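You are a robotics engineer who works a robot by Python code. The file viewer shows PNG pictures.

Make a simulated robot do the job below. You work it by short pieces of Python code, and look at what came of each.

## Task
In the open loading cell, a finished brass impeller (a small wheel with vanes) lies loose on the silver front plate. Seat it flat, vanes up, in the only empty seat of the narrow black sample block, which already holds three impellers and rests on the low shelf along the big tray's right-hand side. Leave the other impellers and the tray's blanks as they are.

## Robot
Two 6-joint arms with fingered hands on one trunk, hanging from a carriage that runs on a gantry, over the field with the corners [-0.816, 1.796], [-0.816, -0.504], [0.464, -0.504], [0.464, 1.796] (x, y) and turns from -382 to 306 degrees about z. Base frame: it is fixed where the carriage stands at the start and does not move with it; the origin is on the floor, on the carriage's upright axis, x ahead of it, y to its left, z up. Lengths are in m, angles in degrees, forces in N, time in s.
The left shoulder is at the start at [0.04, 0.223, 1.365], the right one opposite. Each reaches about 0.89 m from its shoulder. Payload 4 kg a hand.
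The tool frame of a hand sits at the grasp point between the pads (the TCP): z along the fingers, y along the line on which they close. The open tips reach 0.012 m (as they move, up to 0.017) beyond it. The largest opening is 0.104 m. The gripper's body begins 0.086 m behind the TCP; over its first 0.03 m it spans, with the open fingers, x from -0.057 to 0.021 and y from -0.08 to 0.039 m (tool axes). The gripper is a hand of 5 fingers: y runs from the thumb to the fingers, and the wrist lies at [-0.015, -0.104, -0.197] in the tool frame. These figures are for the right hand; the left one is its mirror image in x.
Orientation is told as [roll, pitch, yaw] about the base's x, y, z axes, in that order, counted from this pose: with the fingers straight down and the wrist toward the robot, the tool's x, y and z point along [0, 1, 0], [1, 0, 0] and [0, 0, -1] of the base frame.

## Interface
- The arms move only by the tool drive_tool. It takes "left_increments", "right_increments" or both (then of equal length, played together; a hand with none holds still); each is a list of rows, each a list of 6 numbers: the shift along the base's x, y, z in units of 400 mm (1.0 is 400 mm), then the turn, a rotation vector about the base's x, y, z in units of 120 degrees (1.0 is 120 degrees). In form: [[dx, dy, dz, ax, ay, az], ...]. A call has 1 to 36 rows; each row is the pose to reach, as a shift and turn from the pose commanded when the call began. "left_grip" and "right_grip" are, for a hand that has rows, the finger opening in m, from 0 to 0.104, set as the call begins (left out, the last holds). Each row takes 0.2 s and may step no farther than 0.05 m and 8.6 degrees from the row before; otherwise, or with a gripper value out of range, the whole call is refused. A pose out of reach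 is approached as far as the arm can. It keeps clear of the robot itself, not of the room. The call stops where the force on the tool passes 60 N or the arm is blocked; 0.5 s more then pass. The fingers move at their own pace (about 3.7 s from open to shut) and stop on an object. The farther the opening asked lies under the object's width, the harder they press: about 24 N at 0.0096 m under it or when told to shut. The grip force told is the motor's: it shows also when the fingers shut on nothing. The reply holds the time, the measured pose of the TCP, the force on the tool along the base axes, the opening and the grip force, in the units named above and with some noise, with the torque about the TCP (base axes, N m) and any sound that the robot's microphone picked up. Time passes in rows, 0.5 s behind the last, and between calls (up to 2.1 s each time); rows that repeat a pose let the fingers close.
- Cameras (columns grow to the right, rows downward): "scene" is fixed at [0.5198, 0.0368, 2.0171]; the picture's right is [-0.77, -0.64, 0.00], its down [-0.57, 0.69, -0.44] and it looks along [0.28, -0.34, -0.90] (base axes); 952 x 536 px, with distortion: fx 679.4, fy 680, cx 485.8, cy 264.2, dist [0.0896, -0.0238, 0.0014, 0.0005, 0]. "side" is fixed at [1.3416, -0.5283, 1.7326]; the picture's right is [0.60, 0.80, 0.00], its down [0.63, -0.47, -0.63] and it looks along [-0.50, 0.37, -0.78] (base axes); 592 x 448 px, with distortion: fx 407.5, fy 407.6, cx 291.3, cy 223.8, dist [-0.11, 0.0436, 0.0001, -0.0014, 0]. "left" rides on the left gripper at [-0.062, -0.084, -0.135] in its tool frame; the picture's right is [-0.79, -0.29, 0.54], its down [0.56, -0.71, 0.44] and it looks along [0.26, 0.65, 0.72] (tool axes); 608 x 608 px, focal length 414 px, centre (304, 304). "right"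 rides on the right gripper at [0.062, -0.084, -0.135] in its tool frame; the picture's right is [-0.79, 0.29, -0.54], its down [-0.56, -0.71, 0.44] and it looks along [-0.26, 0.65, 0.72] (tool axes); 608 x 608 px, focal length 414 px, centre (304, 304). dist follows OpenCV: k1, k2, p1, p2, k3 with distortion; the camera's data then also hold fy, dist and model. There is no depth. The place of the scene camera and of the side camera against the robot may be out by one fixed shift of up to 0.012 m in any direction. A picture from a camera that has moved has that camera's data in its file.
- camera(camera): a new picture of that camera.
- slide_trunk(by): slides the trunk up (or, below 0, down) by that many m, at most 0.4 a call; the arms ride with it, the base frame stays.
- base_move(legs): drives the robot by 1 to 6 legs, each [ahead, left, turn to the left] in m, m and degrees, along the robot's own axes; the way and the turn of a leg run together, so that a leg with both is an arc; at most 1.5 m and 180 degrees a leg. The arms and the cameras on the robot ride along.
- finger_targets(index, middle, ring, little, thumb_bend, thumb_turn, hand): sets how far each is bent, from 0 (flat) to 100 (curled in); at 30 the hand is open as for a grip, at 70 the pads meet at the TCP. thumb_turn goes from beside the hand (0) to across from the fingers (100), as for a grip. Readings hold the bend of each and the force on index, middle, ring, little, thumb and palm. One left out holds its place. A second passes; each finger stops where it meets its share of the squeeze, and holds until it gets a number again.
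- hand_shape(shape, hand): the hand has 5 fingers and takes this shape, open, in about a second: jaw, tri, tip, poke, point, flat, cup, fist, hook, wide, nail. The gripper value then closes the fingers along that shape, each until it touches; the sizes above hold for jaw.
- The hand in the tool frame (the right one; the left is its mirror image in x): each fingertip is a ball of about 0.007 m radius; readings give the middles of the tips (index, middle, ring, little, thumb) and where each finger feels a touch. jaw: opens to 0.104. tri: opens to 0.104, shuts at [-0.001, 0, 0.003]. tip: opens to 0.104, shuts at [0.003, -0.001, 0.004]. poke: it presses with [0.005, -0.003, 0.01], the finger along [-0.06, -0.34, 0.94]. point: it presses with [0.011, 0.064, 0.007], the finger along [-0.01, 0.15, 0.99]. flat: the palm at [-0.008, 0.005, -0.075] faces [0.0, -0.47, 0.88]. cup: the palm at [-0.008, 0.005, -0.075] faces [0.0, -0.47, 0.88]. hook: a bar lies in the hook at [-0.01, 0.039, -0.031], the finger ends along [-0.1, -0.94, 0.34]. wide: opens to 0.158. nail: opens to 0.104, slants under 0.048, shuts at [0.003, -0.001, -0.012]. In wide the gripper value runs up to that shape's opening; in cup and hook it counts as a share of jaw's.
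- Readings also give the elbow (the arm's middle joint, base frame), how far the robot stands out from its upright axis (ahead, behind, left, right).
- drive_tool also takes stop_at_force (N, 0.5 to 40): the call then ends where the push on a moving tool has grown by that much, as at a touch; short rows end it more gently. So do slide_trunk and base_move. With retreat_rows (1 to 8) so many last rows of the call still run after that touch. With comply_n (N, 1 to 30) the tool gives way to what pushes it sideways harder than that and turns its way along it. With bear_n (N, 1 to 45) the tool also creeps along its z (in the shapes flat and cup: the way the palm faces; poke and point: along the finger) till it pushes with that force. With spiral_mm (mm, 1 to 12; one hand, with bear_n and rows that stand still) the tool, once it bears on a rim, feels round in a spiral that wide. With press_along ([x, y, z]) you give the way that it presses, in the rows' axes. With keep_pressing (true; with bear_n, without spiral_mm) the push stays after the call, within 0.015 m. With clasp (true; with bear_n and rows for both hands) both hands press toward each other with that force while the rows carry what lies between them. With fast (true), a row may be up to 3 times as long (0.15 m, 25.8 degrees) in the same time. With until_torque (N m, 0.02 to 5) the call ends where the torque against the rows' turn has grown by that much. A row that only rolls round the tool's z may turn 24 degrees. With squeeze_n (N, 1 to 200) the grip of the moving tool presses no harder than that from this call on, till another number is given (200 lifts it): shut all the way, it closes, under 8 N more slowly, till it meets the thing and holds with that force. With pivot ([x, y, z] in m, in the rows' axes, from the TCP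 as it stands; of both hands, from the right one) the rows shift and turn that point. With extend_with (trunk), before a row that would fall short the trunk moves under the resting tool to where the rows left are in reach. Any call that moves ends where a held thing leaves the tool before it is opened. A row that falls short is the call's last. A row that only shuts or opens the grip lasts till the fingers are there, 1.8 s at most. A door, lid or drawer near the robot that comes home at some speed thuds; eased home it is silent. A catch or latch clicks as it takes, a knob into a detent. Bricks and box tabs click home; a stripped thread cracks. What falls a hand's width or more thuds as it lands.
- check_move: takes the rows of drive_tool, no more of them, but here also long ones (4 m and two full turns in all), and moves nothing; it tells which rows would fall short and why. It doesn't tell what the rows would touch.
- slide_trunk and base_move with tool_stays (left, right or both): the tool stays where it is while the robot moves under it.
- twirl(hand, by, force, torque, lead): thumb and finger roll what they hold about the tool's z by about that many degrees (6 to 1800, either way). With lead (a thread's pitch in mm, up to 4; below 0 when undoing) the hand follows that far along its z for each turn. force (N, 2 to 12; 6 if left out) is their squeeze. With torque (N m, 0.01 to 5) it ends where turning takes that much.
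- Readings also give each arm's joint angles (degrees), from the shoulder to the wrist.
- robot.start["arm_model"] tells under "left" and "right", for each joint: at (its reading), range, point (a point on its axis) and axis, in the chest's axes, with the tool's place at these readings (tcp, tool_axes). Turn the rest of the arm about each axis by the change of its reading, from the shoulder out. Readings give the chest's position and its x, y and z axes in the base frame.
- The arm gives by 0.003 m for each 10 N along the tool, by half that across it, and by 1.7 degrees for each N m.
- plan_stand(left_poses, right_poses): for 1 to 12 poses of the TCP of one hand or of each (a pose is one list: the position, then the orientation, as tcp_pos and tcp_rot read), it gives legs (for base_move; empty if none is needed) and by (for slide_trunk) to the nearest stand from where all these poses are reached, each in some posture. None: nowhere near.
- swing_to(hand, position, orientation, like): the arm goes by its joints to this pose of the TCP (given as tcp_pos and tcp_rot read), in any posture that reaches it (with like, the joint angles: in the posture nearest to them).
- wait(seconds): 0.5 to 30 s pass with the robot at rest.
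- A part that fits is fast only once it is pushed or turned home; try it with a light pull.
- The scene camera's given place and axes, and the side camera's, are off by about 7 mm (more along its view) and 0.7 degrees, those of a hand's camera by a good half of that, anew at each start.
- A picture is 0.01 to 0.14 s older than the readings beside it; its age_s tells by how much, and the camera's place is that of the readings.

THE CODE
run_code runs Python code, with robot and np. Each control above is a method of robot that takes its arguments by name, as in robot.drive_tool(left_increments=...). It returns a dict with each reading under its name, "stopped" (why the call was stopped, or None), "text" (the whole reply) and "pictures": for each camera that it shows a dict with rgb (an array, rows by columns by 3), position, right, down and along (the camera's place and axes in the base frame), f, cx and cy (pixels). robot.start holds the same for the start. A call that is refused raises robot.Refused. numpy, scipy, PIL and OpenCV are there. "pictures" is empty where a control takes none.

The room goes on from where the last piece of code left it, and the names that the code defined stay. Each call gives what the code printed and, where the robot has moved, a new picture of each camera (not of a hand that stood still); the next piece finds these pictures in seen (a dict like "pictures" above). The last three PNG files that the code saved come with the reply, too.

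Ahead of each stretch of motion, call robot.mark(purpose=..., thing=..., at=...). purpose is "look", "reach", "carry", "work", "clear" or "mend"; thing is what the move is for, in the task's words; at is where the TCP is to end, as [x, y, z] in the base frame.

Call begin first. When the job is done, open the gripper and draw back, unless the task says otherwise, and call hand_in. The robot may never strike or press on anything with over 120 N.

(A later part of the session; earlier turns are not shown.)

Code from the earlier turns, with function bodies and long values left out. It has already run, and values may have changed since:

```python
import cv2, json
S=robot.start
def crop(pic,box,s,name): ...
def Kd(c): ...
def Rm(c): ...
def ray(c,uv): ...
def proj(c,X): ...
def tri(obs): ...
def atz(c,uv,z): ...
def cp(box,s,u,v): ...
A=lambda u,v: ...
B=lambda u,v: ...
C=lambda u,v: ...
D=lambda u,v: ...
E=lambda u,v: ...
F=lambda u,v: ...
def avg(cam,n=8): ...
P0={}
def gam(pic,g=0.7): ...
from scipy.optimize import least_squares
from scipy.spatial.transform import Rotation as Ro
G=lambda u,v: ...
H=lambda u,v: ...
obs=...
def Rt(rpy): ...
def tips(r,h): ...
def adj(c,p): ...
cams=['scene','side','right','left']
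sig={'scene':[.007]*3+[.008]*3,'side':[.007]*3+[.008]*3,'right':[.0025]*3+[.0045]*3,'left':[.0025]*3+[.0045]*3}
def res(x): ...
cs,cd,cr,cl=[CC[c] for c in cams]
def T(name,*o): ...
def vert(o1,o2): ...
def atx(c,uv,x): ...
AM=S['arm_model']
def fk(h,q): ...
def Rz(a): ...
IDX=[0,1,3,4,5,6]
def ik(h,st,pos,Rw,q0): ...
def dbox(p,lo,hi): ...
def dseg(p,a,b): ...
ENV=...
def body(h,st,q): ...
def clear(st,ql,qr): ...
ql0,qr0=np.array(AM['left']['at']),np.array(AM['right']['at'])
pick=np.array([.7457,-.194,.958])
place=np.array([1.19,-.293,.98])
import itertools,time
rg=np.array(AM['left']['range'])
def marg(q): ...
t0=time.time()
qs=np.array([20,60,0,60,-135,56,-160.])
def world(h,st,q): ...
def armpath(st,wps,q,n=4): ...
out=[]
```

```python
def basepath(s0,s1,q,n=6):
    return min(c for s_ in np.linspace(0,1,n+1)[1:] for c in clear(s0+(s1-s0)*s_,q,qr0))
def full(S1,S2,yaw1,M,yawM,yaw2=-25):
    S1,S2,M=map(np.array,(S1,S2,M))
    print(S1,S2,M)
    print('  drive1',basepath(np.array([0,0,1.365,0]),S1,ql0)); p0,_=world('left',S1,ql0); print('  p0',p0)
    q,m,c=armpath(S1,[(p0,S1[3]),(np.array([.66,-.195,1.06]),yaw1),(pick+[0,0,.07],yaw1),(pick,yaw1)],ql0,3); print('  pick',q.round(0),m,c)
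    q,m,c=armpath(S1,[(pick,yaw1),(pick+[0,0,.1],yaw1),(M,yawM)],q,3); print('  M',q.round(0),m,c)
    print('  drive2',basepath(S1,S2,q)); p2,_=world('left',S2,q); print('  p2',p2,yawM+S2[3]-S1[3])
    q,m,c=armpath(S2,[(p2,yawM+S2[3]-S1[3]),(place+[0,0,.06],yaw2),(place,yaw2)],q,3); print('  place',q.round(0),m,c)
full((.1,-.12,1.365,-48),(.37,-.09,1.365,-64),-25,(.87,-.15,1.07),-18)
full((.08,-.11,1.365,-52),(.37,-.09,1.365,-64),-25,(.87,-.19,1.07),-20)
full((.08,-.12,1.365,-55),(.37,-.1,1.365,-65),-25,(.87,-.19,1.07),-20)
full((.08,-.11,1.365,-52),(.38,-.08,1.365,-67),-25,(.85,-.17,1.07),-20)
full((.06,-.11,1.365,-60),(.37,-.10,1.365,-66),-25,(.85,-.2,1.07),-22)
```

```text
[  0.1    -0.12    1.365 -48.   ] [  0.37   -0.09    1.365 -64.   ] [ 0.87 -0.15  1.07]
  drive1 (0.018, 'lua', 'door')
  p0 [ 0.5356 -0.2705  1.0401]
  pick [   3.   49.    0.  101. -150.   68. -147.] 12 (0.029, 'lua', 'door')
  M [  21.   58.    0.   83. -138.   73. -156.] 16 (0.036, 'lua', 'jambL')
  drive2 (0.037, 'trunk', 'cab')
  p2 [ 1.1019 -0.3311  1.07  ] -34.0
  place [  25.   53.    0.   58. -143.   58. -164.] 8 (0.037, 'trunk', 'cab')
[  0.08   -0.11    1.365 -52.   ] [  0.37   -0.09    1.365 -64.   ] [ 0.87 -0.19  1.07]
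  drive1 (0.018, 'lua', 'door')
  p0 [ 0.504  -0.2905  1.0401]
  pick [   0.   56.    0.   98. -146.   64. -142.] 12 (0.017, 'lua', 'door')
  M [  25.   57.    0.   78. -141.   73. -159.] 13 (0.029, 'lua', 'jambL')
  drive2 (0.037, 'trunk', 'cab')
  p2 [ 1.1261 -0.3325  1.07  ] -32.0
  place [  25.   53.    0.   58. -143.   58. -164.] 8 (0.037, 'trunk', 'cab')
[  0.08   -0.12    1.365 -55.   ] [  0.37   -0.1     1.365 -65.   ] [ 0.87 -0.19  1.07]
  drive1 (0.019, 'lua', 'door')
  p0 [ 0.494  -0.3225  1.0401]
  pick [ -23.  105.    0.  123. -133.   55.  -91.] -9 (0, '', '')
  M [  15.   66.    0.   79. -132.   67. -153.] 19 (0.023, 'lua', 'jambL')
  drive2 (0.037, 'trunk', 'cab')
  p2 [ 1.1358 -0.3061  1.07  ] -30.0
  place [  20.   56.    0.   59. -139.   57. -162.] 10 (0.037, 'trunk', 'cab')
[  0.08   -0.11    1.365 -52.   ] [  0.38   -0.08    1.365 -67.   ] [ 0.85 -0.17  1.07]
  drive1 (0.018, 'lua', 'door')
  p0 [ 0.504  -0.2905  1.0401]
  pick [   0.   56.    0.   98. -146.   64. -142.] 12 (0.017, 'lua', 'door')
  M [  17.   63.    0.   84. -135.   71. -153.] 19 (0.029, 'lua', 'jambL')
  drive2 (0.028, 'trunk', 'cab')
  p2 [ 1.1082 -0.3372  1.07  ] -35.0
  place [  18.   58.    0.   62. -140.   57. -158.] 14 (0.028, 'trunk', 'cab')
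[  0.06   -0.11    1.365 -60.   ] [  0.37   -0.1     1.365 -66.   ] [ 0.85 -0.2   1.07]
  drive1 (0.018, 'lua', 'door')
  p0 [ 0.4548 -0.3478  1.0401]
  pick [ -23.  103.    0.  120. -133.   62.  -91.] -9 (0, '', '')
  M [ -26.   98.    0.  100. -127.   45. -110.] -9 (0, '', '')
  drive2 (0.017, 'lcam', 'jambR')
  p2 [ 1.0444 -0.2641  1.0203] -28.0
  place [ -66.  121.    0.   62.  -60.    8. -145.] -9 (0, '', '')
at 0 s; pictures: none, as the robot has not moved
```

```python
full((.12,-.14,1.365,-45),(.375,-.09,1.365,-64),-25,(.88,-.13,1.07),-15)
def arcleg(s0,s1):
    th=s1[2]-s0[2]; d=Rz(-s0[2]-th/2)[:2,:2]@(np.array(s1[:2])-np.array(s0[:2]))
    k=1/np.sinc(np.radians(th)/2/np.pi); return [float(d[0]*k),float(d[1]*k),float(th)]
legs=[[0.0,-0.04,0.0],arcleg((0,-.04,0),(.12,-.14,-45))]; print(legs)
robot.mark(purpose="reach",thing="loose brass impeller",at=[0.563,-0.267,1.04])
r=robot.base_move(legs=legs); print(r['text'])
```

```text
[  0.12   -0.14    1.365 -45.   ] [  0.375  -0.09    1.365 -64.   ] [ 0.88 -0.13  1.07]
  drive1 (0.02, 'lua', 'door')
  p0 [ 0.5629 -0.2675  1.0401]
  pick [   2.   47.    0.  104. -151.   70. -148.] 11 (0.033, 'lua', 'door')
  M [  19.   59.    0.   86. -138.   73. -154.] 17 (0.03, 'lua', 'jambL')
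  drive2 (0.025, 'lua', 'postL')
  p2 [ 1.0968 -0.328   1.07  ] -34.0
  place [  23.   53.    0.   60. -143.   58. -162.] 10 (0.032, 'trunk', 'cab')
[[0.0, -0.04, 0.0], [0.1530370420460948, -0.04768205509300511, -45.0]]
clock: 3.1
left_tcp_pos: [0.5612, -0.2665, 1.0388]
left_tcp_rot: [0.0, 0.0, -45.1]
left_contact_force: [0.1, -0.7, -0.2]
left_wrist_torque: [0.01, 0.0, 0.01]
left_width: 0.1039
left_grasp_force: 0.0
left_shape: jaw
left_bend: [30.0, 30.0, 30.0, 30.0, 30.0, 98.0]
left_finger forces: [0.0, 0.1, 0.0, 0.1, 0.1, 0.0]
left_fingertips: [[-0.011, 0.0584, 0.0025], [0.01, 0.0594, 0.0031], [0.0304, 0.059, -0.0002], [0.0552, 0.0549, -0.0187], [0.0001, -0.0592, 0.0023]]
left_joint angles: [2.9, 29.9, 0.0, 134.9, -155.5, 96.3, -159.3]
left_elbow: [0.456, 0.0771, 1.0677]
right_tcp_pos: [0.2243, -0.6291, 1.1435]
right_tcp_rot: [0.1, 0.0, -45.0]
right_contact_force: [0.1, 0.4, 0.3]
right_wrist_torque: [-0.01, 0.02, 0.07]
right_width: 0.1036
right_grasp_force: 0.0
right_shape: jaw
right_bend: [30.0, 30.0, 30.0, 30.0, 30.0, 98.0]
right_finger forces: [0.0, 0.0, 0.1, 0.0, 0.1, 0.0]
right_fingertips: [[0.0109, 0.0579, 0.0023], [-0.01, 0.0594, 0.004], [-0.0312, 0.0598, 0.0006], [-0.0551, 0.0538, -0.0182], [-0.0001, -0.059, 0.0021]]
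right_joint angles: [20.1, 47.5, 0.0, 132.0, -133.7, 102.5, -149.6]
right_elbow: [-0.1106, -0.5831, 1.1576]
trunk travel left (down, up): [-0.538, 0.262]
robot x, y, heading: [0.1186, -0.1387, -45.1]
stands out: [0.495, 0.094, 0.468, 0.558]
chest position: [0.1203, -0.1387, 1.3652]
chest axes: [[0.707, -0.7072, -0.0001], [0.7072, 0.707, 0.0002], [0.0, -0.0002, 1.0]]
at 3 s; pictures: scene, right, left, side
```

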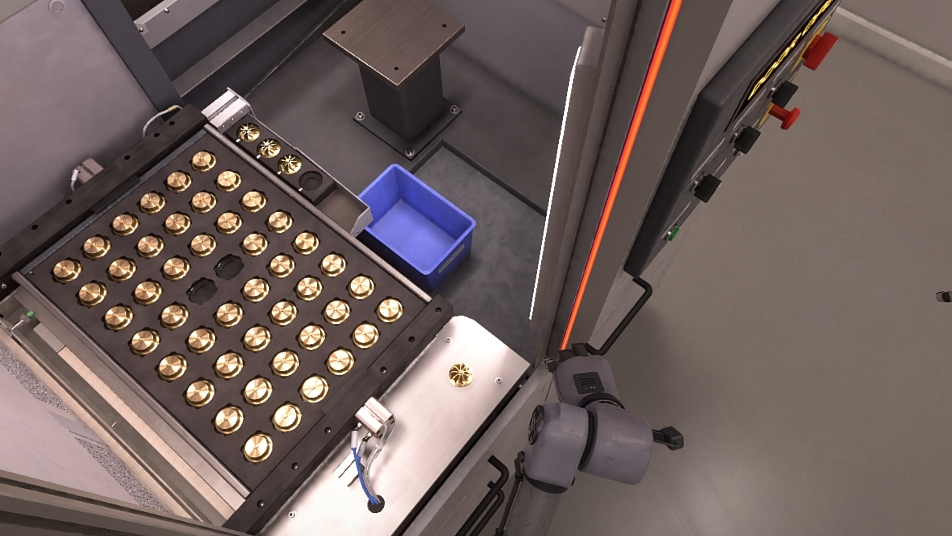

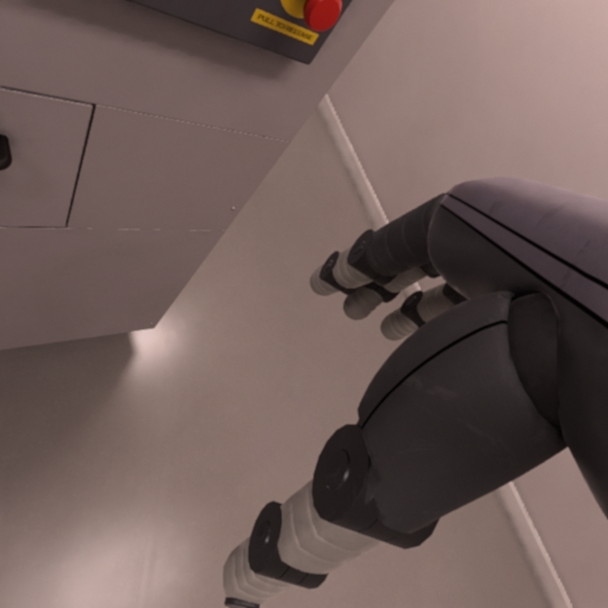

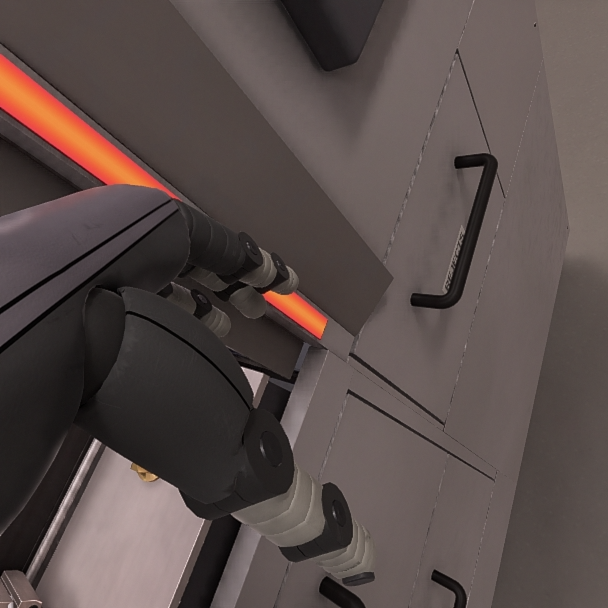

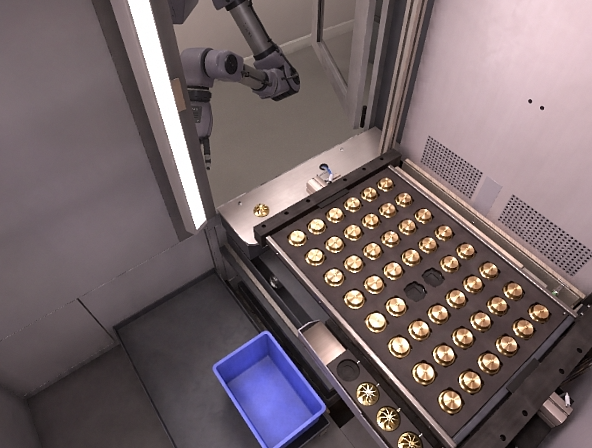

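```python
from scipy.interpolate import CubicSpline
cmd={'p':np.array(r['left_tcp_pos']),'R':Rt(r['left_tcp_rot'])}
def rows_for(ctrl,rpy=None,n=8,ease=True,hold=0):
    """Bezier from the commanded pose through control points"""
    Pc=[cmd['p']]+[np.array(c,float) for c in ctrl]
    rv=np.zeros(3) if rpy is None else Ro.from_matrix(Rt(rpy)@cmd['R'].T).as_rotvec(degrees=True)
    rows=[]
    for i in range(1,n+1):
        t=i/n
        if ease: t=0.5*t+0.5*(3*t*t-2*t**3)
        Q=list(Pc)
        while len(Q)>1: Q=[a*(1-t)+b*t for a,b in zip(Q[:-1],Q[1:])]
        rows.append([float(v) for v in np.r_[(Q[0]-cmd['p'])/.4,rv*t/120]])
    return rows+[rows[-1]]*hold
def show(r):
    print('stopped:',r['stopped'])
    print('\n'.join(l for l in r['text'].split('\n') if not l.startswith('right_')))
def go(ctrl,rpy=None,n=8,ease=True,hold=0,**kw):
    rows=rows_for(ctrl,rpy,n,ease,hold)
    r=robot.drive_tool(left_increments=rows,**kw)
    if r['stopped'] or 'bear_n' in kw: cmd['p']=np.array(r['left_tcp_pos']); cmd['R']=Rt(r['left_tcp_rot'])
    else:
        cmd['p']=np.array(ctrl[-1],float)
        if rpy is not None: cmd['R']=Rt(rpy)
    show(r); return r
ctrl=[(.60,-.195,1.045),(.68,-.19,1.045),(.738,-.191,1.032)]
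print(robot.check_move(left_increments=rows_for(ctrl,[0,0,-27],9))['text'])
robot.mark(purpose="reach",thing="loose brass impeller",at=list(ctrl[-1]))
r=go(ctrl,[0,0,-27],9)
L1,_=avg('left',6); r1=r
u=proj(L1,[.7457,-.194,.955])[0].astype(int); print(u)
crop(L1,(u[0]-70,u[1]-70,u[0]+70,u[1]+70),7,'a.png')
```

```text
every row is in reach
left fingertips at the last pose, as now bent (base frame): [[0.786, -0.228, 1.03], [0.796, -0.21, 1.029], [0.806, -0.191, 1.033], [0.813, -0.168, 1.051], [0.686, -0.166, 1.031]]
stopped: None
clock: 5.3
left_tcp_pos: [0.7393, -0.1923, 1.0322]
left_tcp_rot: [-0.2, 0.1, -26.8]
left_contact_force: [0.0, -0.1, 0.4]
left_wrist_torque: [0.0, -0.03, 0.0]
left_width: 0.1039
left_grasp_force: 0.1
left_shape: jaw
left_bend: [30.0, 30.0, 30.0, 30.0, 30.0, 98.0]
left_finger forces: [0.0, 0.1, 0.0, 0.0, 0.0, 0.0]
left_fingertips: [[-0.011, 0.0584, 0.0025], [0.01, 0.0594, 0.0031], [0.0304, 0.059, -0.0002], [0.0552, 0.0549, -0.0187], [0.0001, -0.0592, 0.0023]]
left_joint angles: [5.8, 56.1, 0.0, 110.8, -141.5, 76.6, -144.6]
left_elbow: [0.5427, 0.1586, 1.1776]
left joints allow a turn about the tool's z of: [20.0, -30.0]
trunk travel left (down, up): [-0.538, 0.262]
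robot x, y, heading: [0.1187, -0.1389, -45.1]
stands out: [0.547, 0.094, 0.586, 0.558]
chest position: [0.1204, -0.1389, 1.3652]
chest axes: [[0.7067, -0.7075, -0.0001], [0.7075, 0.7067, 0.0001], [0.0, -0.0001, 1.0]]
[376 422]
at 5 s; pictures: scene, left, side, a.png
```

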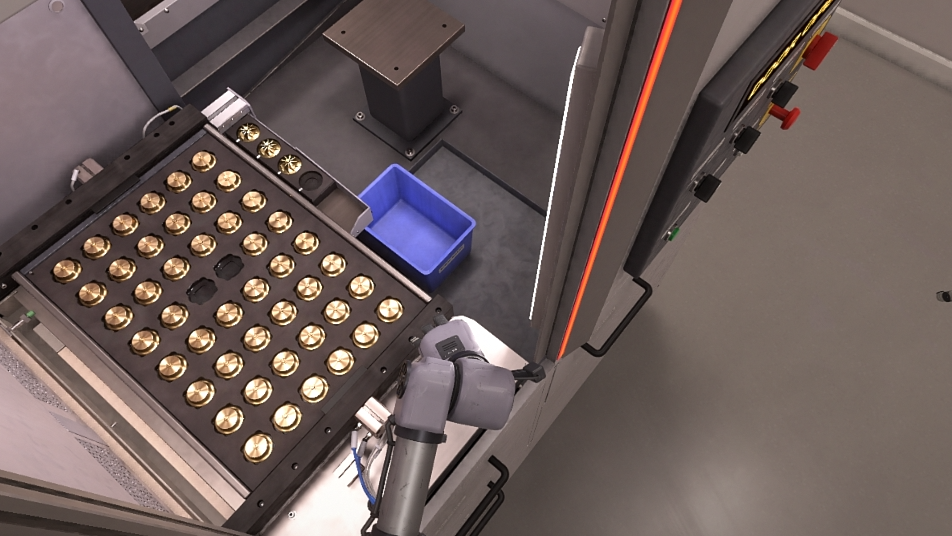

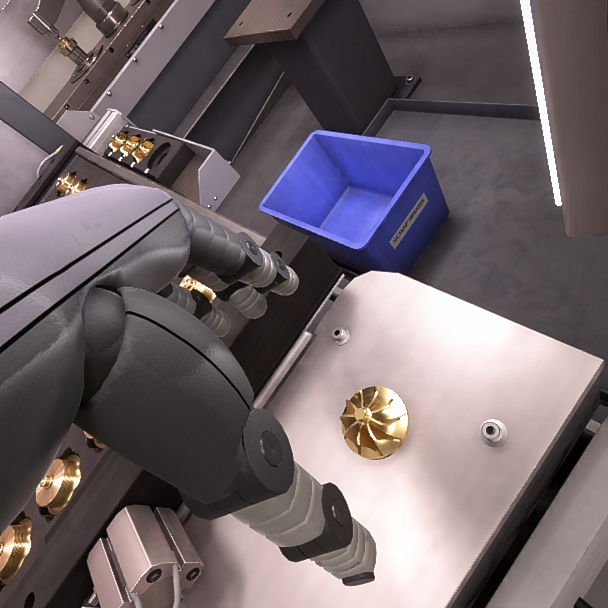

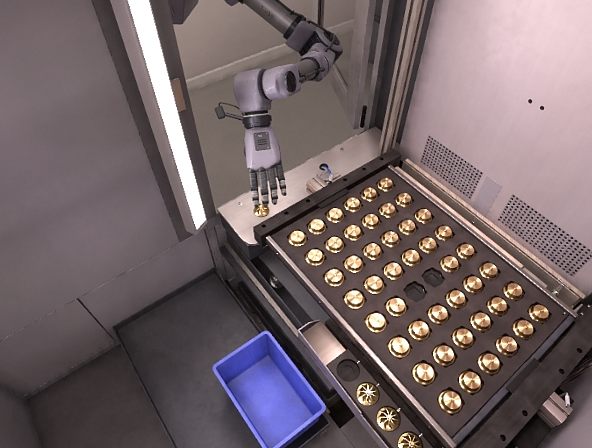

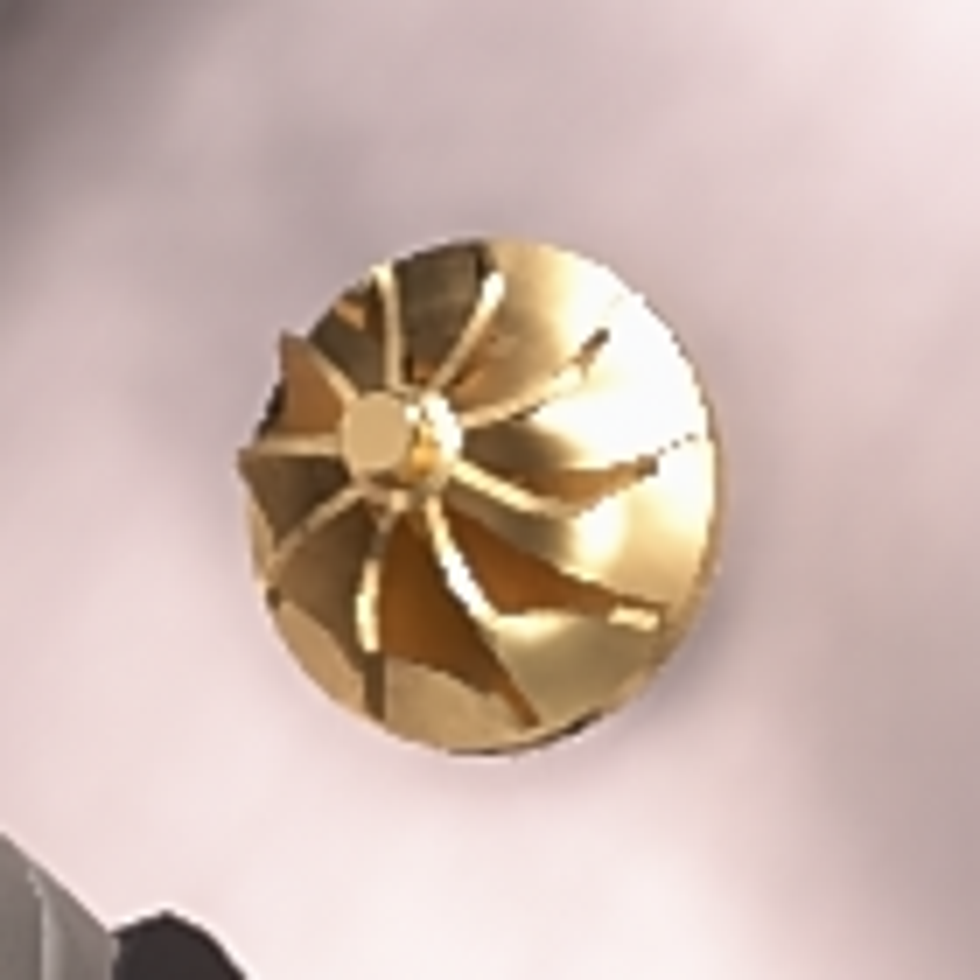

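```python
bx1=(u[0]-70,u[1]-70); I1=lambda a,b:cp(bx1,7,a,b)
crop(L1,(320,310,520,460),6,'a.png'); crop(gam(L1),(90,100,250,220),7,'b.png')
crop(P0['right'],(220,145,275,195),18,'c.png')
rim=[(490,238),(560,252),(620,290),(690,385),(720,480),(712,570),(670,662),(600,720),(490,756),(400,735),(320,683),(280,620),(330,298),(420,248)]
def circ(Pn):
    Pn=np.array(Pn)[:,:2]; f=lambda x:np.linalg.norm(Pn-x[:2],axis=1)-x[2]
    s=least_squares(f,np.r_[Pn.mean(0),.02],x_scale=.001); return s.x,np.std(s.fun)
print('rim',circ([atz(L1,I1(*p),.9495) for p in rim]))
vt=[(380,268),(495,282),(580,378),(572,514),(492,618),(368,648),(268,582),(240,455),(284,332)]
for z in [.958,.96,.962,.964]: print(z,circ([atz(L1,I1(*p),z) for p in vt]))
for z in [.966,.968,.97,.972]: print(z,atz(L1,I1(377,433),z))
vb=[(605,333),(657,464),(660,617),(535,722),(375,720)]
for z in [.951,.953,.955]: print(z,circ([atz(L1,I1(*p),z) for p in vb]))
```

```text
rim (array([ 0.7505, -0.193 ,  0.0205]), np.float64(0.0005408287202797113))
0.958 (array([ 0.7527, -0.1926,  0.0152]), np.float64(0.00018709138259758465))
0.96 (array([ 0.7517, -0.1927,  0.0151]), np.float64(0.00018531463632410415))
0.962 (array([ 0.7506, -0.1929,  0.0149]), np.float64(0.00018353789005061603))
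0.964 (array([ 0.7495, -0.193 ,  0.0148]), np.float64(0.00018176114377715084))
0.966 [ 0.7512 -0.1929  0.966 ]
0.968 [ 0.7501 -0.193   0.968 ]
0.97 [ 0.7489 -0.1932  0.97  ]
0.972 [ 0.7478 -0.1934  0.972 ]
0.951 (array([ 0.7496, -0.1911,  0.0178]), np.float64(0.0006603226128100905))
0.953 (array([ 0.7486, -0.1913,  0.0176]), np.float64(0.0006542534711482381))
0.955 (array([ 0.7475, -0.1914,  0.0174]), np.float64(0.0006481843294863575))
at 5 s; pictures: a.png, b.png, c.png
```

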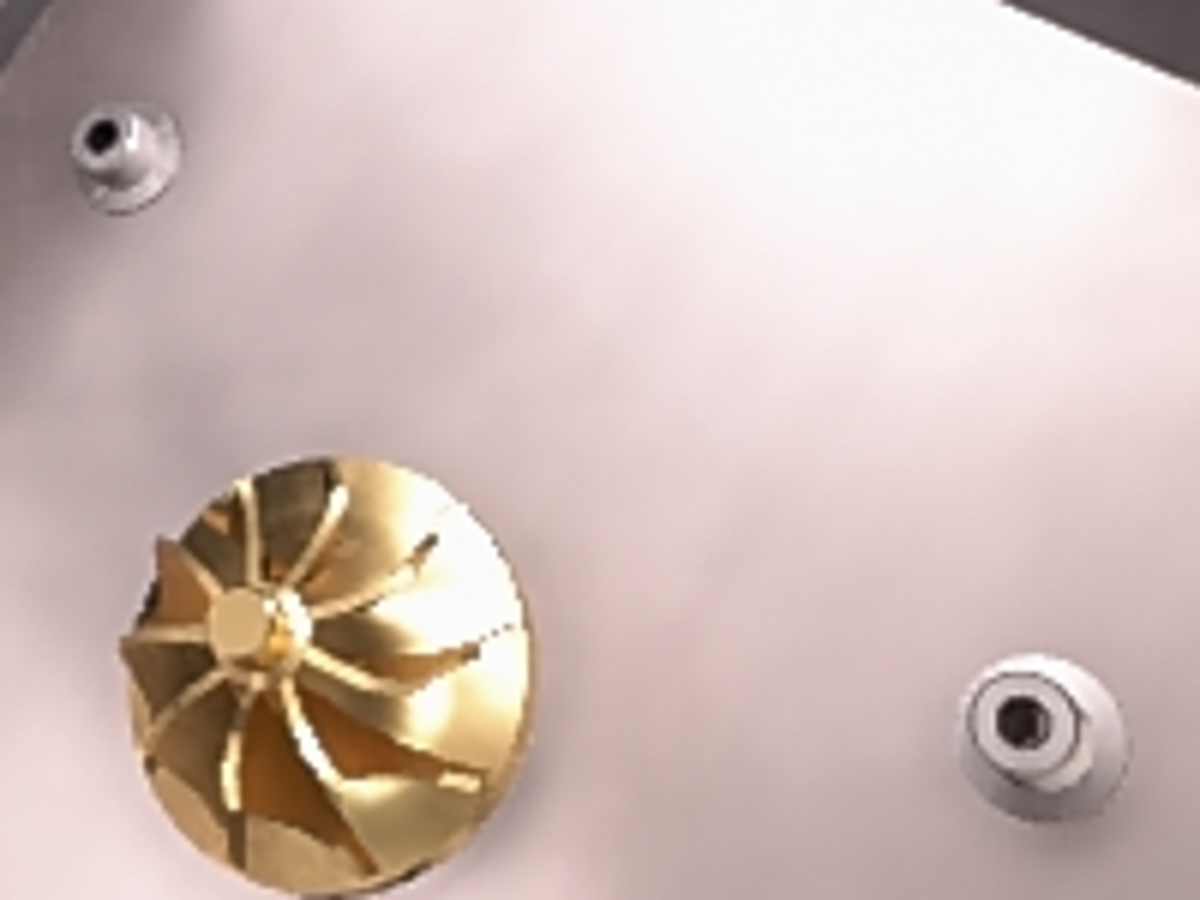

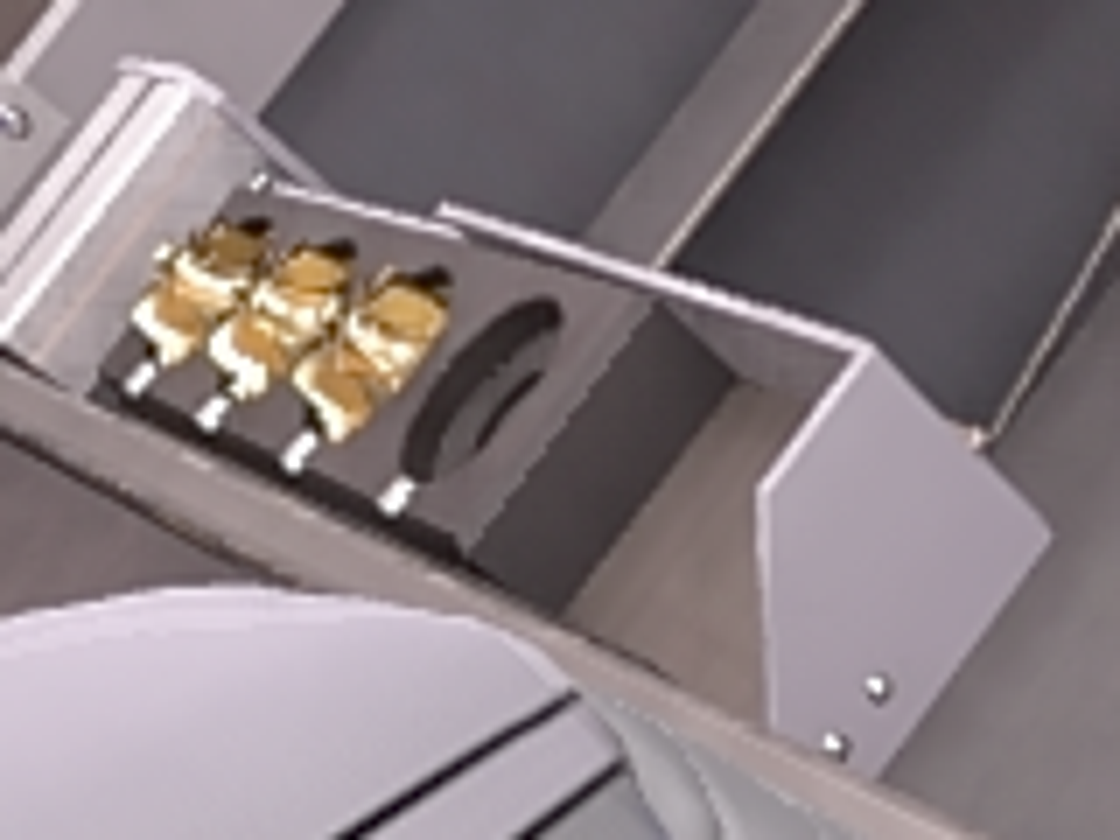

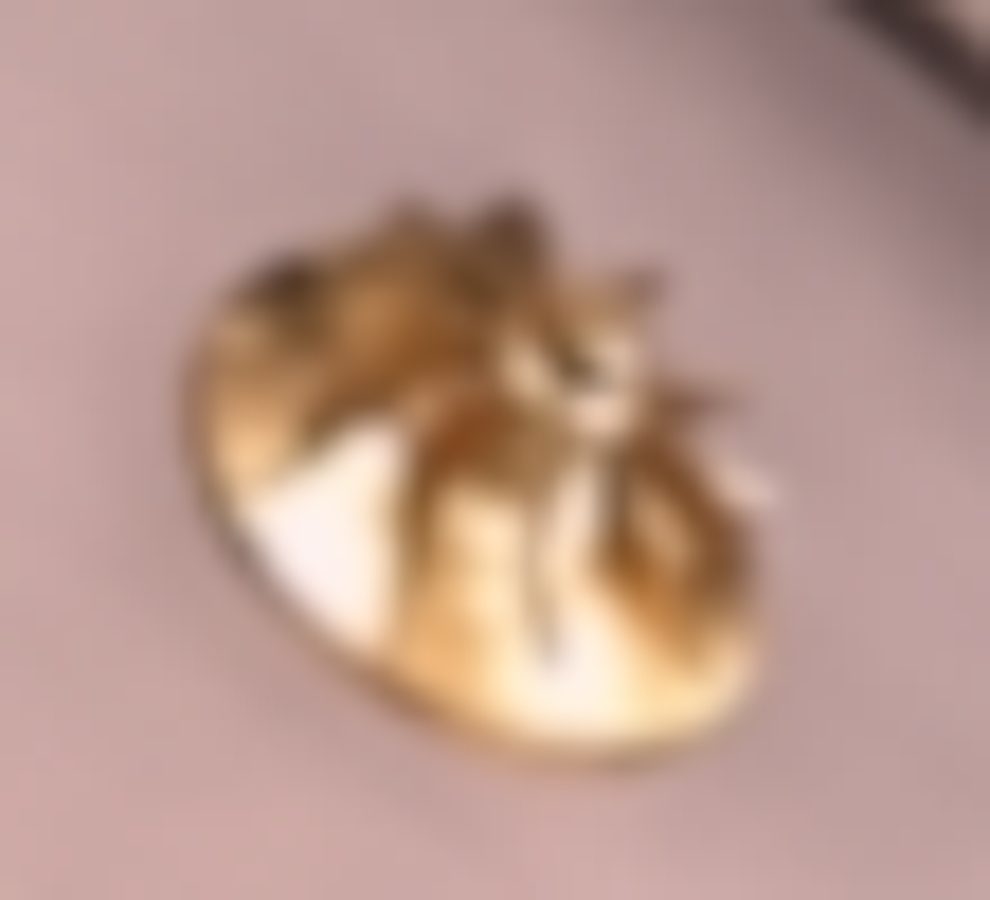

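```python
J=lambda a,b:cp((320,310),6,a,b); K_=lambda a,b:cp((90,100),7,a,b)
V={c:(P0[c],c) for c in cams}; V['L1']=(L1,'left')
obs['screw1']['L1']=J(1023,721); obs['screw2']['L1']=J(102,135); obs['imp top']['L1']=I1(377,433)
obs['imp top']['right']=cp((220,145),18,590,335)
obs['imp top'].pop('side')
for k,p in zip(['mark4','mark3','mark2','mark1','shelfcorner'],[(398,496),(300,451),(213,412),(141,378),(866,346)]): obs[k]['L1']=K_(*p)
obs['ss1']={'L1':K_(877,686),'right':F(325,707),'scene':B(789,759)}
obs['ss2']={'L1':K_(834,745),'right':F(296,681),'scene':B(768,778)}
obs['pc']={'L1':(604.5,359),'scene':A(915,380),'side':D(52,410)}
GROUPS=[['h1','h2','h3','h4','h5','h6','r2','r3'],['b1','b2','b3','b4'],['screw1','screw2','screw3','screw4'],['mark1','mark2','mark3','mark4','seat']]
def bundle(extra=None):
    keys=list(obs); hv=[v for v in V if V[v][1] in('left','right')]
    X0=np.array([tri([(V[c][0],uv) for c,uv in obs[k].items()])[0] for k in keys]); n0=24+6*len(hv)
    def mk(x):
        o={}
        for v,(p,c) in V.items():
            i=cams.index(c); d=x[6*i:6*i+6].copy()
            if v in hv: j=24+6*hv.index(v); d=d+x[j:j+6]
            o[v]=adj(p,d)
        return o
    per={v:([i for i,k in enumerate(keys) if v in obs[k]],np.array([obs[k][v] for k in keys if v in obs[k]])) for v in V}
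    def res(x):
        cs=mk(x); X=x[n0:].reshape(-1,3); r=[]
        for v,(ii,uv) in per.items(): r+=list(((proj(cs[v],X[ii])-uv)/.4).ravel())
        for i,c in enumerate(cams): r+=list(x[6*i:6*i+6]/sig[c])
        r+=list((x[24:n0].reshape(-1,6)/([.0005]*3+[.001]*3)).ravel())
        Xd=dict(zip(keys,X))
        for g in GROUPS:
            z=np.array([Xd[k][2] for k in g]); r+=list((z-z.mean())/.0004)
        if extra: r+=list(extra(cs,Xd))
        return np.array(r)
    s=least_squares(res,np.r_[np.zeros(n0),X0.ravel()],x_scale=.01,loss='huber',f_scale=2.5)
    cov=np.linalg.inv(s.jac.T@s.jac); sd_=np.sqrt(np.diag(cov))
    print('cost',s.cost); print(s.x[:24].reshape(4,6)); print('sd left',sd_[18:24],'sd pt',sd_[n0:n0+3])
    return mk(s.x),dict(zip(keys,s.x[n0:].reshape(-1,3))),s.x[:24].reshape(4,6)
CC,XX,DD=bundle()
for k in ['imp top','screw1','screw2','pc','seat','mark4','mark3','shelfcorner','ss1','ss2','h1']:
    print(k,XX[k],{c:np.round(proj(CC[c],XX[k])[0]-uv,1) for c,uv in obs[k].items()})
crop(gam(L1),(220,230,320,330),9,'a.png');crop(gam(L1),(300,500,400,600),9,'b.png')
print((proj(CC['L1'],tips(r1,'left'))-[220,230]+.5)*9,(proj(CC['L1'],tips(r1,'left'))[4]-[300,500]+.5)*9)
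```

```text
cost 22.01216076521545
[[ 0.0105 -0.0052 -0.0091  0.001  -0.0002  0.001 ]
 [-0.0008 -0.0057 -0.0045  0.0032  0.0084 -0.0025]
 [ 0.     -0.002   0.004   0.0011  0.0006  0.0049]
 [ 0.0019  0.0001 -0.001  -0.0031  0.0034  0.002 ]]
sd left [0.0017 0.0018 0.0019 0.0028 0.0024 0.0025] sd pt [0.0021 0.0018 0.0023]
imp top [ 0.7497 -0.1943  0.9667] {'scene': array([-0.4, -0.2]), 'right': array([ 0.1, -0.3]), 'L1': array([0.3, 0.1])}
screw1 [ 0.6952 -0.2255  0.9545] {'scene': array([0.2, 0.2]), 'side': array([-0.1,  0.1]), 'right': array([ 0.2, -0.1]), 'L1': array([-0.,  0.])}
screw2 [ 0.8038 -0.2254  0.9546] {'scene': array([-0. ,  0.1]), 'right': array([0.2, 0.2]), 'L1': array([-0.1,  0.1])}
pc [ 0.6731 -0.2809  0.9492] {'L1': array([-0.,  0.]), 'scene': array([-0.1, -0. ]), 'side': array([-0.2, -0. ])}
seat [ 1.1929 -0.2933  0.9728] {'scene': array([-0. , -0.1]), 'side': array([-0. , -0.1])}
mark4 [ 1.1932 -0.2682  0.9727] {'scene': array([-0. ,  0.1]), 'side': array([-0. , -0.1]), 'right': array([ 0.1, -0. ]), 'L1': array([-0.1, -0.1])}
mark3 [ 1.2483 -0.2687  0.9729] {'scene': array([0. , 0.2]), 'side': array([-0.2,  0.3]), 'right': array([-0.3, -0.3]), 'L1': array([ 0.1, -0.2])}
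shelfcorner [ 1.0717 -0.32    0.9738] {'scene': array([0.2, 0. ]), 'side': array([-0.1,  0.1]), 'right': array([-0.3,  0.1]), 'L1': array([-0.2, -0.1])}
ss1 [ 1.0704 -0.2813  0.9392] {'L1': array([-0., -0.]), 'right': array([-0.3, -0.1]), 'scene': array([ 0.2, -0.2])}
ss2 [ 1.0707 -0.2698  0.939 ] {'L1': array([ 0.1, -0.4]), 'right': array([-0.4, -0.1]), 'scene': array([-0.2,  0.2])}
h1 [ 0.8338 -0.2407  1.009 ] {'scene': array([ 0.1, -0.2]), 'side': array([-0.1, -0. ]), 'right': array([-0.1, -0.1])}
[[ 632.6433  480.8312]
 [ 346.3595  685.3192]
 [  43.081   862.9292]
 [-507.0659 1028.7065]
 [1261.6721 2889.7715]] [541.6721 459.7715]
at 5 s; pictures: a.png, b.png
```

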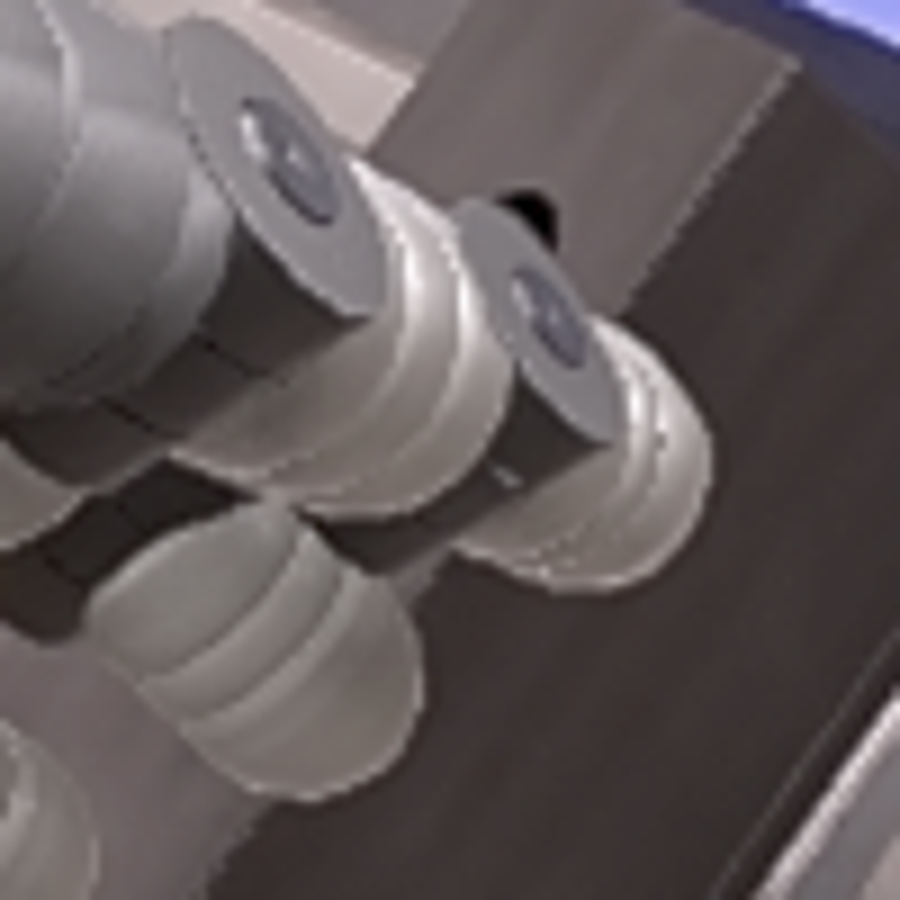

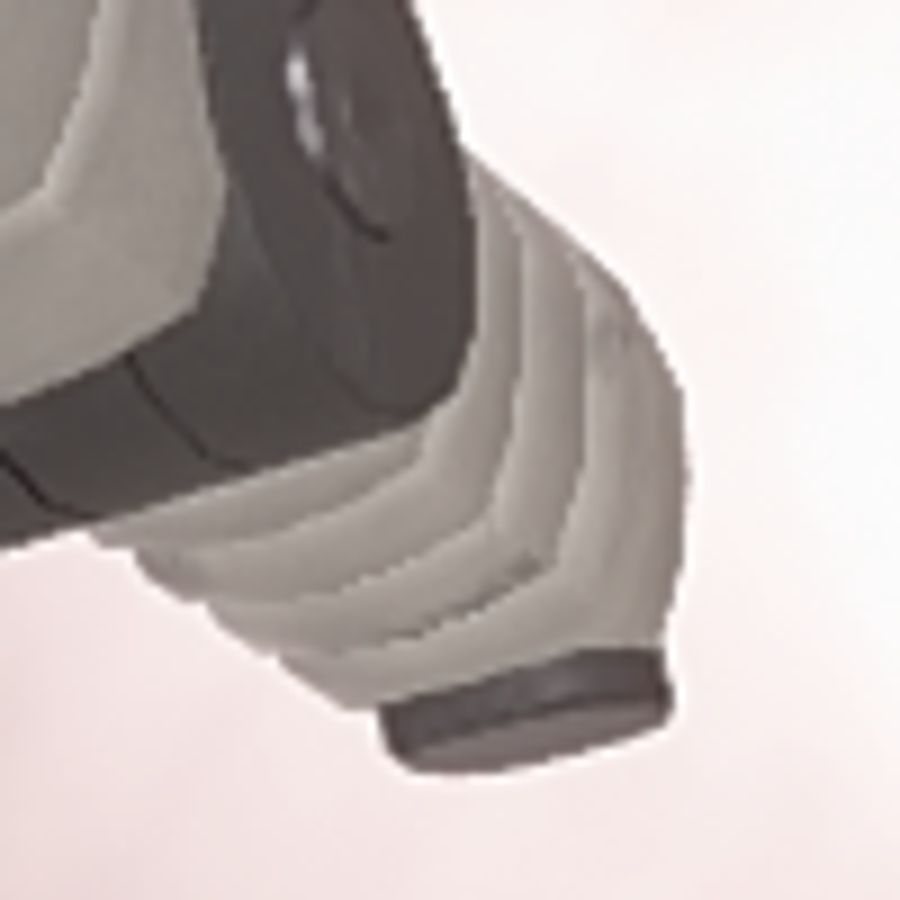

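```python
c1=CC['L1']
print('rim',circ([atz(c1,I1(*p),.9495) for p in rim[:11]]))
for z in [.958,.96,.962]: print(z,circ([atz(c1,I1(*p),z) for p in vt]))
print([round(np.degrees(np.arctan2(*(atz(c1,I1(*p),.961)[:2]-[.7497,-.1943])[::-1]))) for p in vt])
robot.mark(purpose="reach",thing="loose brass impeller",at=[0.7497,-0.1943,0.967])
r=robot.hand_shape(shape='tri',hand='left'); print(r['left_fingertips'],r['left_bend'],r['left_contact_force'])
r=go([(.738,-.191,1.02),(.745,-.192,1.005),(.7485,-.1932,.988)],[0,0,-27],10,left_grip=0.052)
L2,_=avg('left',6); r2=r
u=proj(L2,[.7497,-.194,.955])[0].astype(int); bx2=(u[0]-100,u[1]-100); print(bx2)
crop(L2,(u[0]-100,u[1]-100,u[0]+100,u[1]+100),6,'a.png'); print(tips(r,'left'))
```

```text
rim (array([ 0.7491, -0.1943,  0.0203]), np.float64(0.00043020511267928264))
0.958 (array([ 0.7518, -0.1939,  0.0153]), np.float64(0.00018243395697931848))
0.96 (array([ 0.7507, -0.1941,  0.0151]), np.float64(0.00018070007830420535))
0.962 (array([ 0.7496, -0.1942,  0.015 ]), np.float64(0.00017896619962907753))
[-41, -81, -124, -165, 156, 115, 75, 35, -5]
[[-0.011, 0.0584, 0.0025], [0.01, 0.0594, 0.0031], [0.0253, -0.0074, -0.0528], [0.0423, -0.0092, -0.0554], [0.0001, -0.0592, 0.0023]] [30.0, 30.0, 93.0, 92.0, 30.0, 98.0] [0.3, -0.6, -0.4]
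stopped: None
clock: 8.5
left_tcp_pos: [0.75, -0.1948, 0.9882]
left_tcp_rot: [-0.2, 0.1, -26.8]
left_contact_force: [-0.5, 0.3, 0.8]
left_wrist_torque: [0.02, -0.01, -0.02]
left_width: 0.0513
left_grasp_force: 0.0
left_shape: tri
left_bend: [50.0, 50.0, 95.0, 96.0, 50.0, 100.0]
left_finger forces: [0.1, 0.0, 0.0, 0.1, 0.0, 0.0]
left_fingertips: [[-0.0083, 0.0327, 0.0039], [0.0102, 0.0324, 0.0034], [0.0258, -0.0071, -0.055], [0.0422, -0.01, -0.0618], [0.0001, -0.0347, 0.0031]]
left_joint angles: [4.2, 50.8, 0.0, 105.5, -145.9, 71.8, -148.8]
left_elbow: [0.5265, 0.1474, 1.1494]
left joints allow a turn about the tool's z of: [10.0, -20.0]
trunk travel left (down, up): [-0.538, 0.262]
robot x, y, heading: [0.1187, -0.1389, -45.1]
stands out: [0.547, 0.094, 0.564, 0.558]
chest position: [0.1204, -0.1391, 1.3652]
chest axes: [[0.7067, -0.7075, 0.0], [0.7075, 0.7067, 0.0], [0.0, 0.0, 1.0]]
(np.int64(246), np.int64(313))
[[ 0.7754 -0.217   0.9843]
 [ 0.7835 -0.2003  0.9847]
 [ 0.7555 -0.1684  1.0431]
 [ 0.7603 -0.1525  1.0499]
 [ 0.7191 -0.1791  0.9852]]
at 9 s; pictures: scene, left, side, a.png
```

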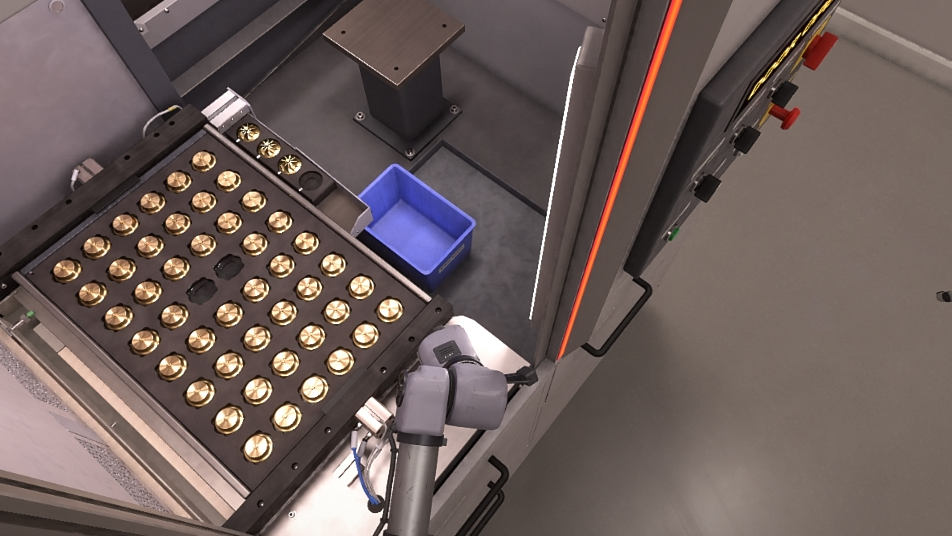

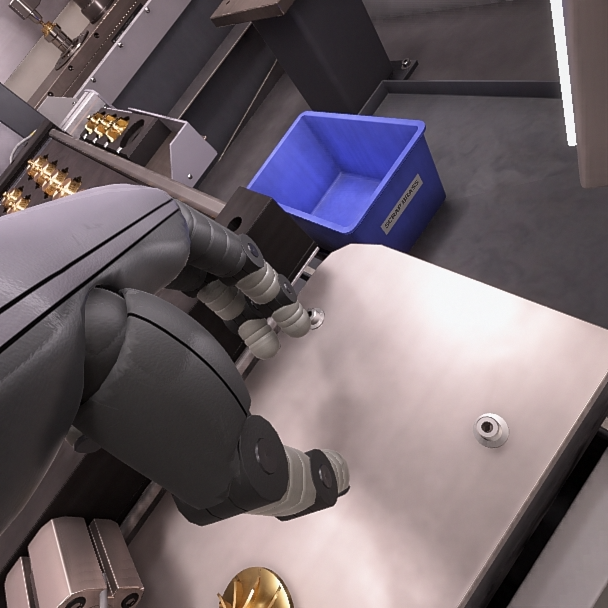

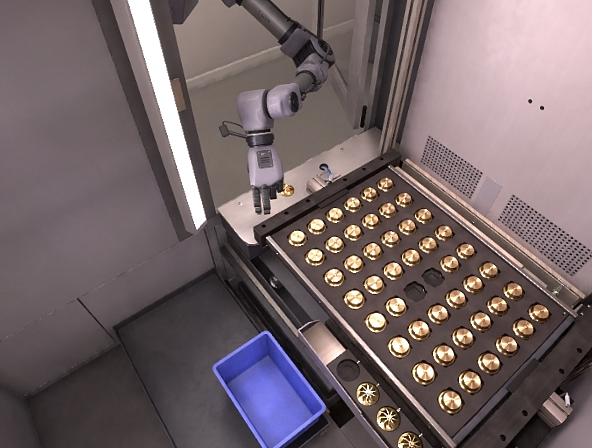

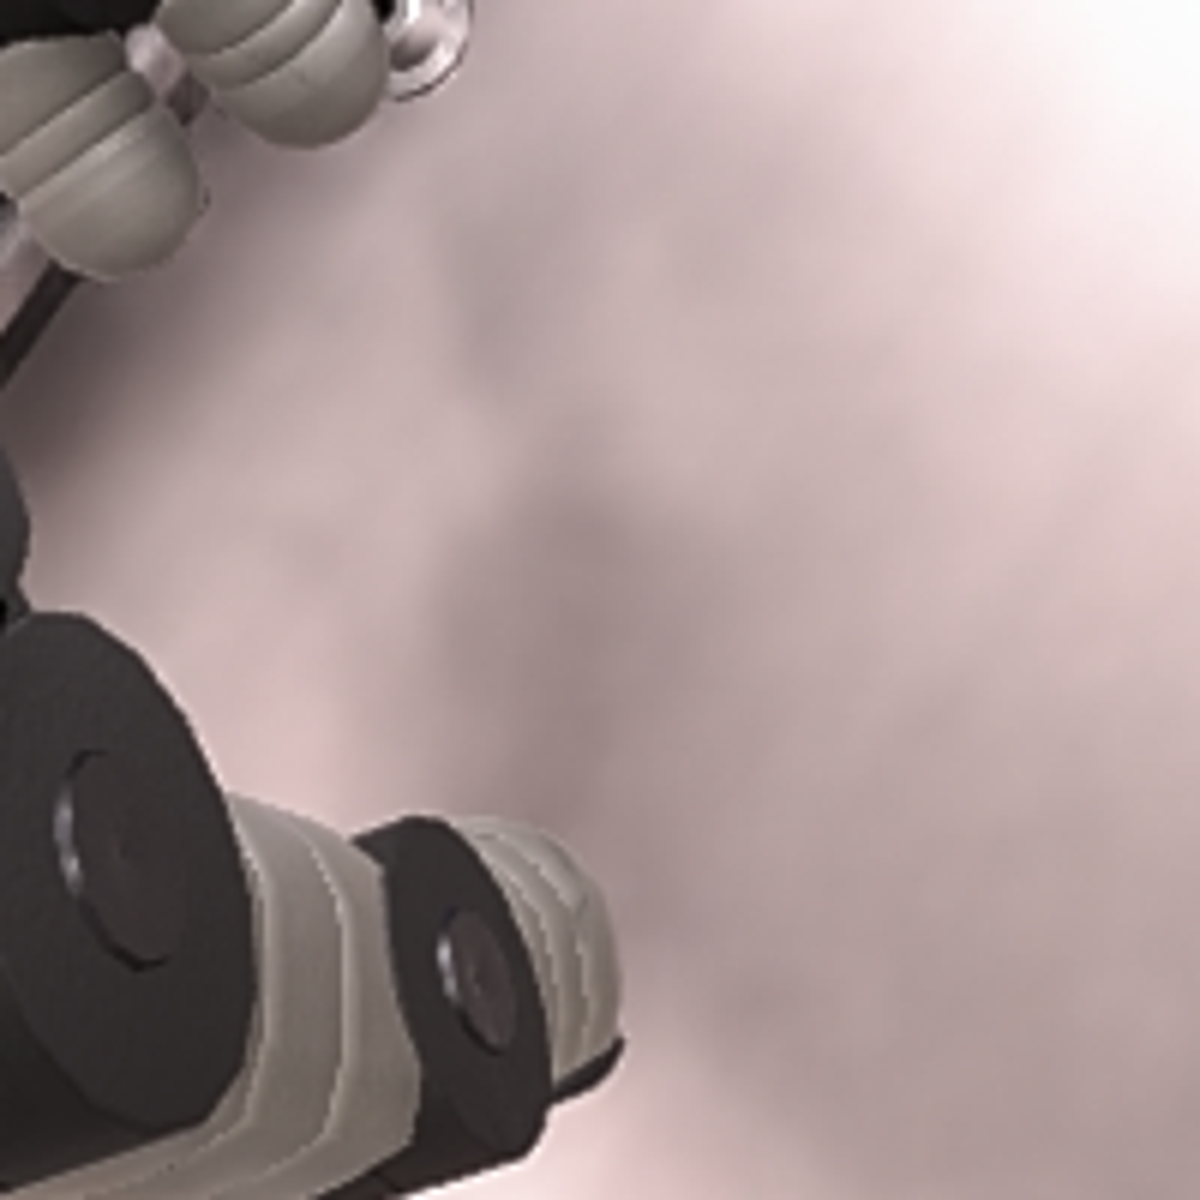

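```python
SD2,_=avg('side',8); SC2,_=avg('scene',6); L2b,_=avg('left',6)
crop(SD2,(250,150,350,230),10,'a.png'); crop(L2b,(200,540,320,608),9,'b.png')
crop(L2b,(440,380,540,480),8,'c.png')
d=np.abs(SD2['rgb'].astype(int)-P0['side']['rgb']).max(2); print('block/tray change',d[240:,280:].max())
print(np.abs(L2b['rgb'].astype(int)-L2['rgb'])[560:,210:300].max())
print(atz(CC['side'],(287,190),.951),atz(adj(L2b,DD[3]),(256,607),.951))
```

```text
block/tray change 52
6
[ 0.7317 -0.1     0.951 ] [ 0.7341 -0.1061  0.951 ]
at 9 s; pictures: a.png, b.png, c.png
```

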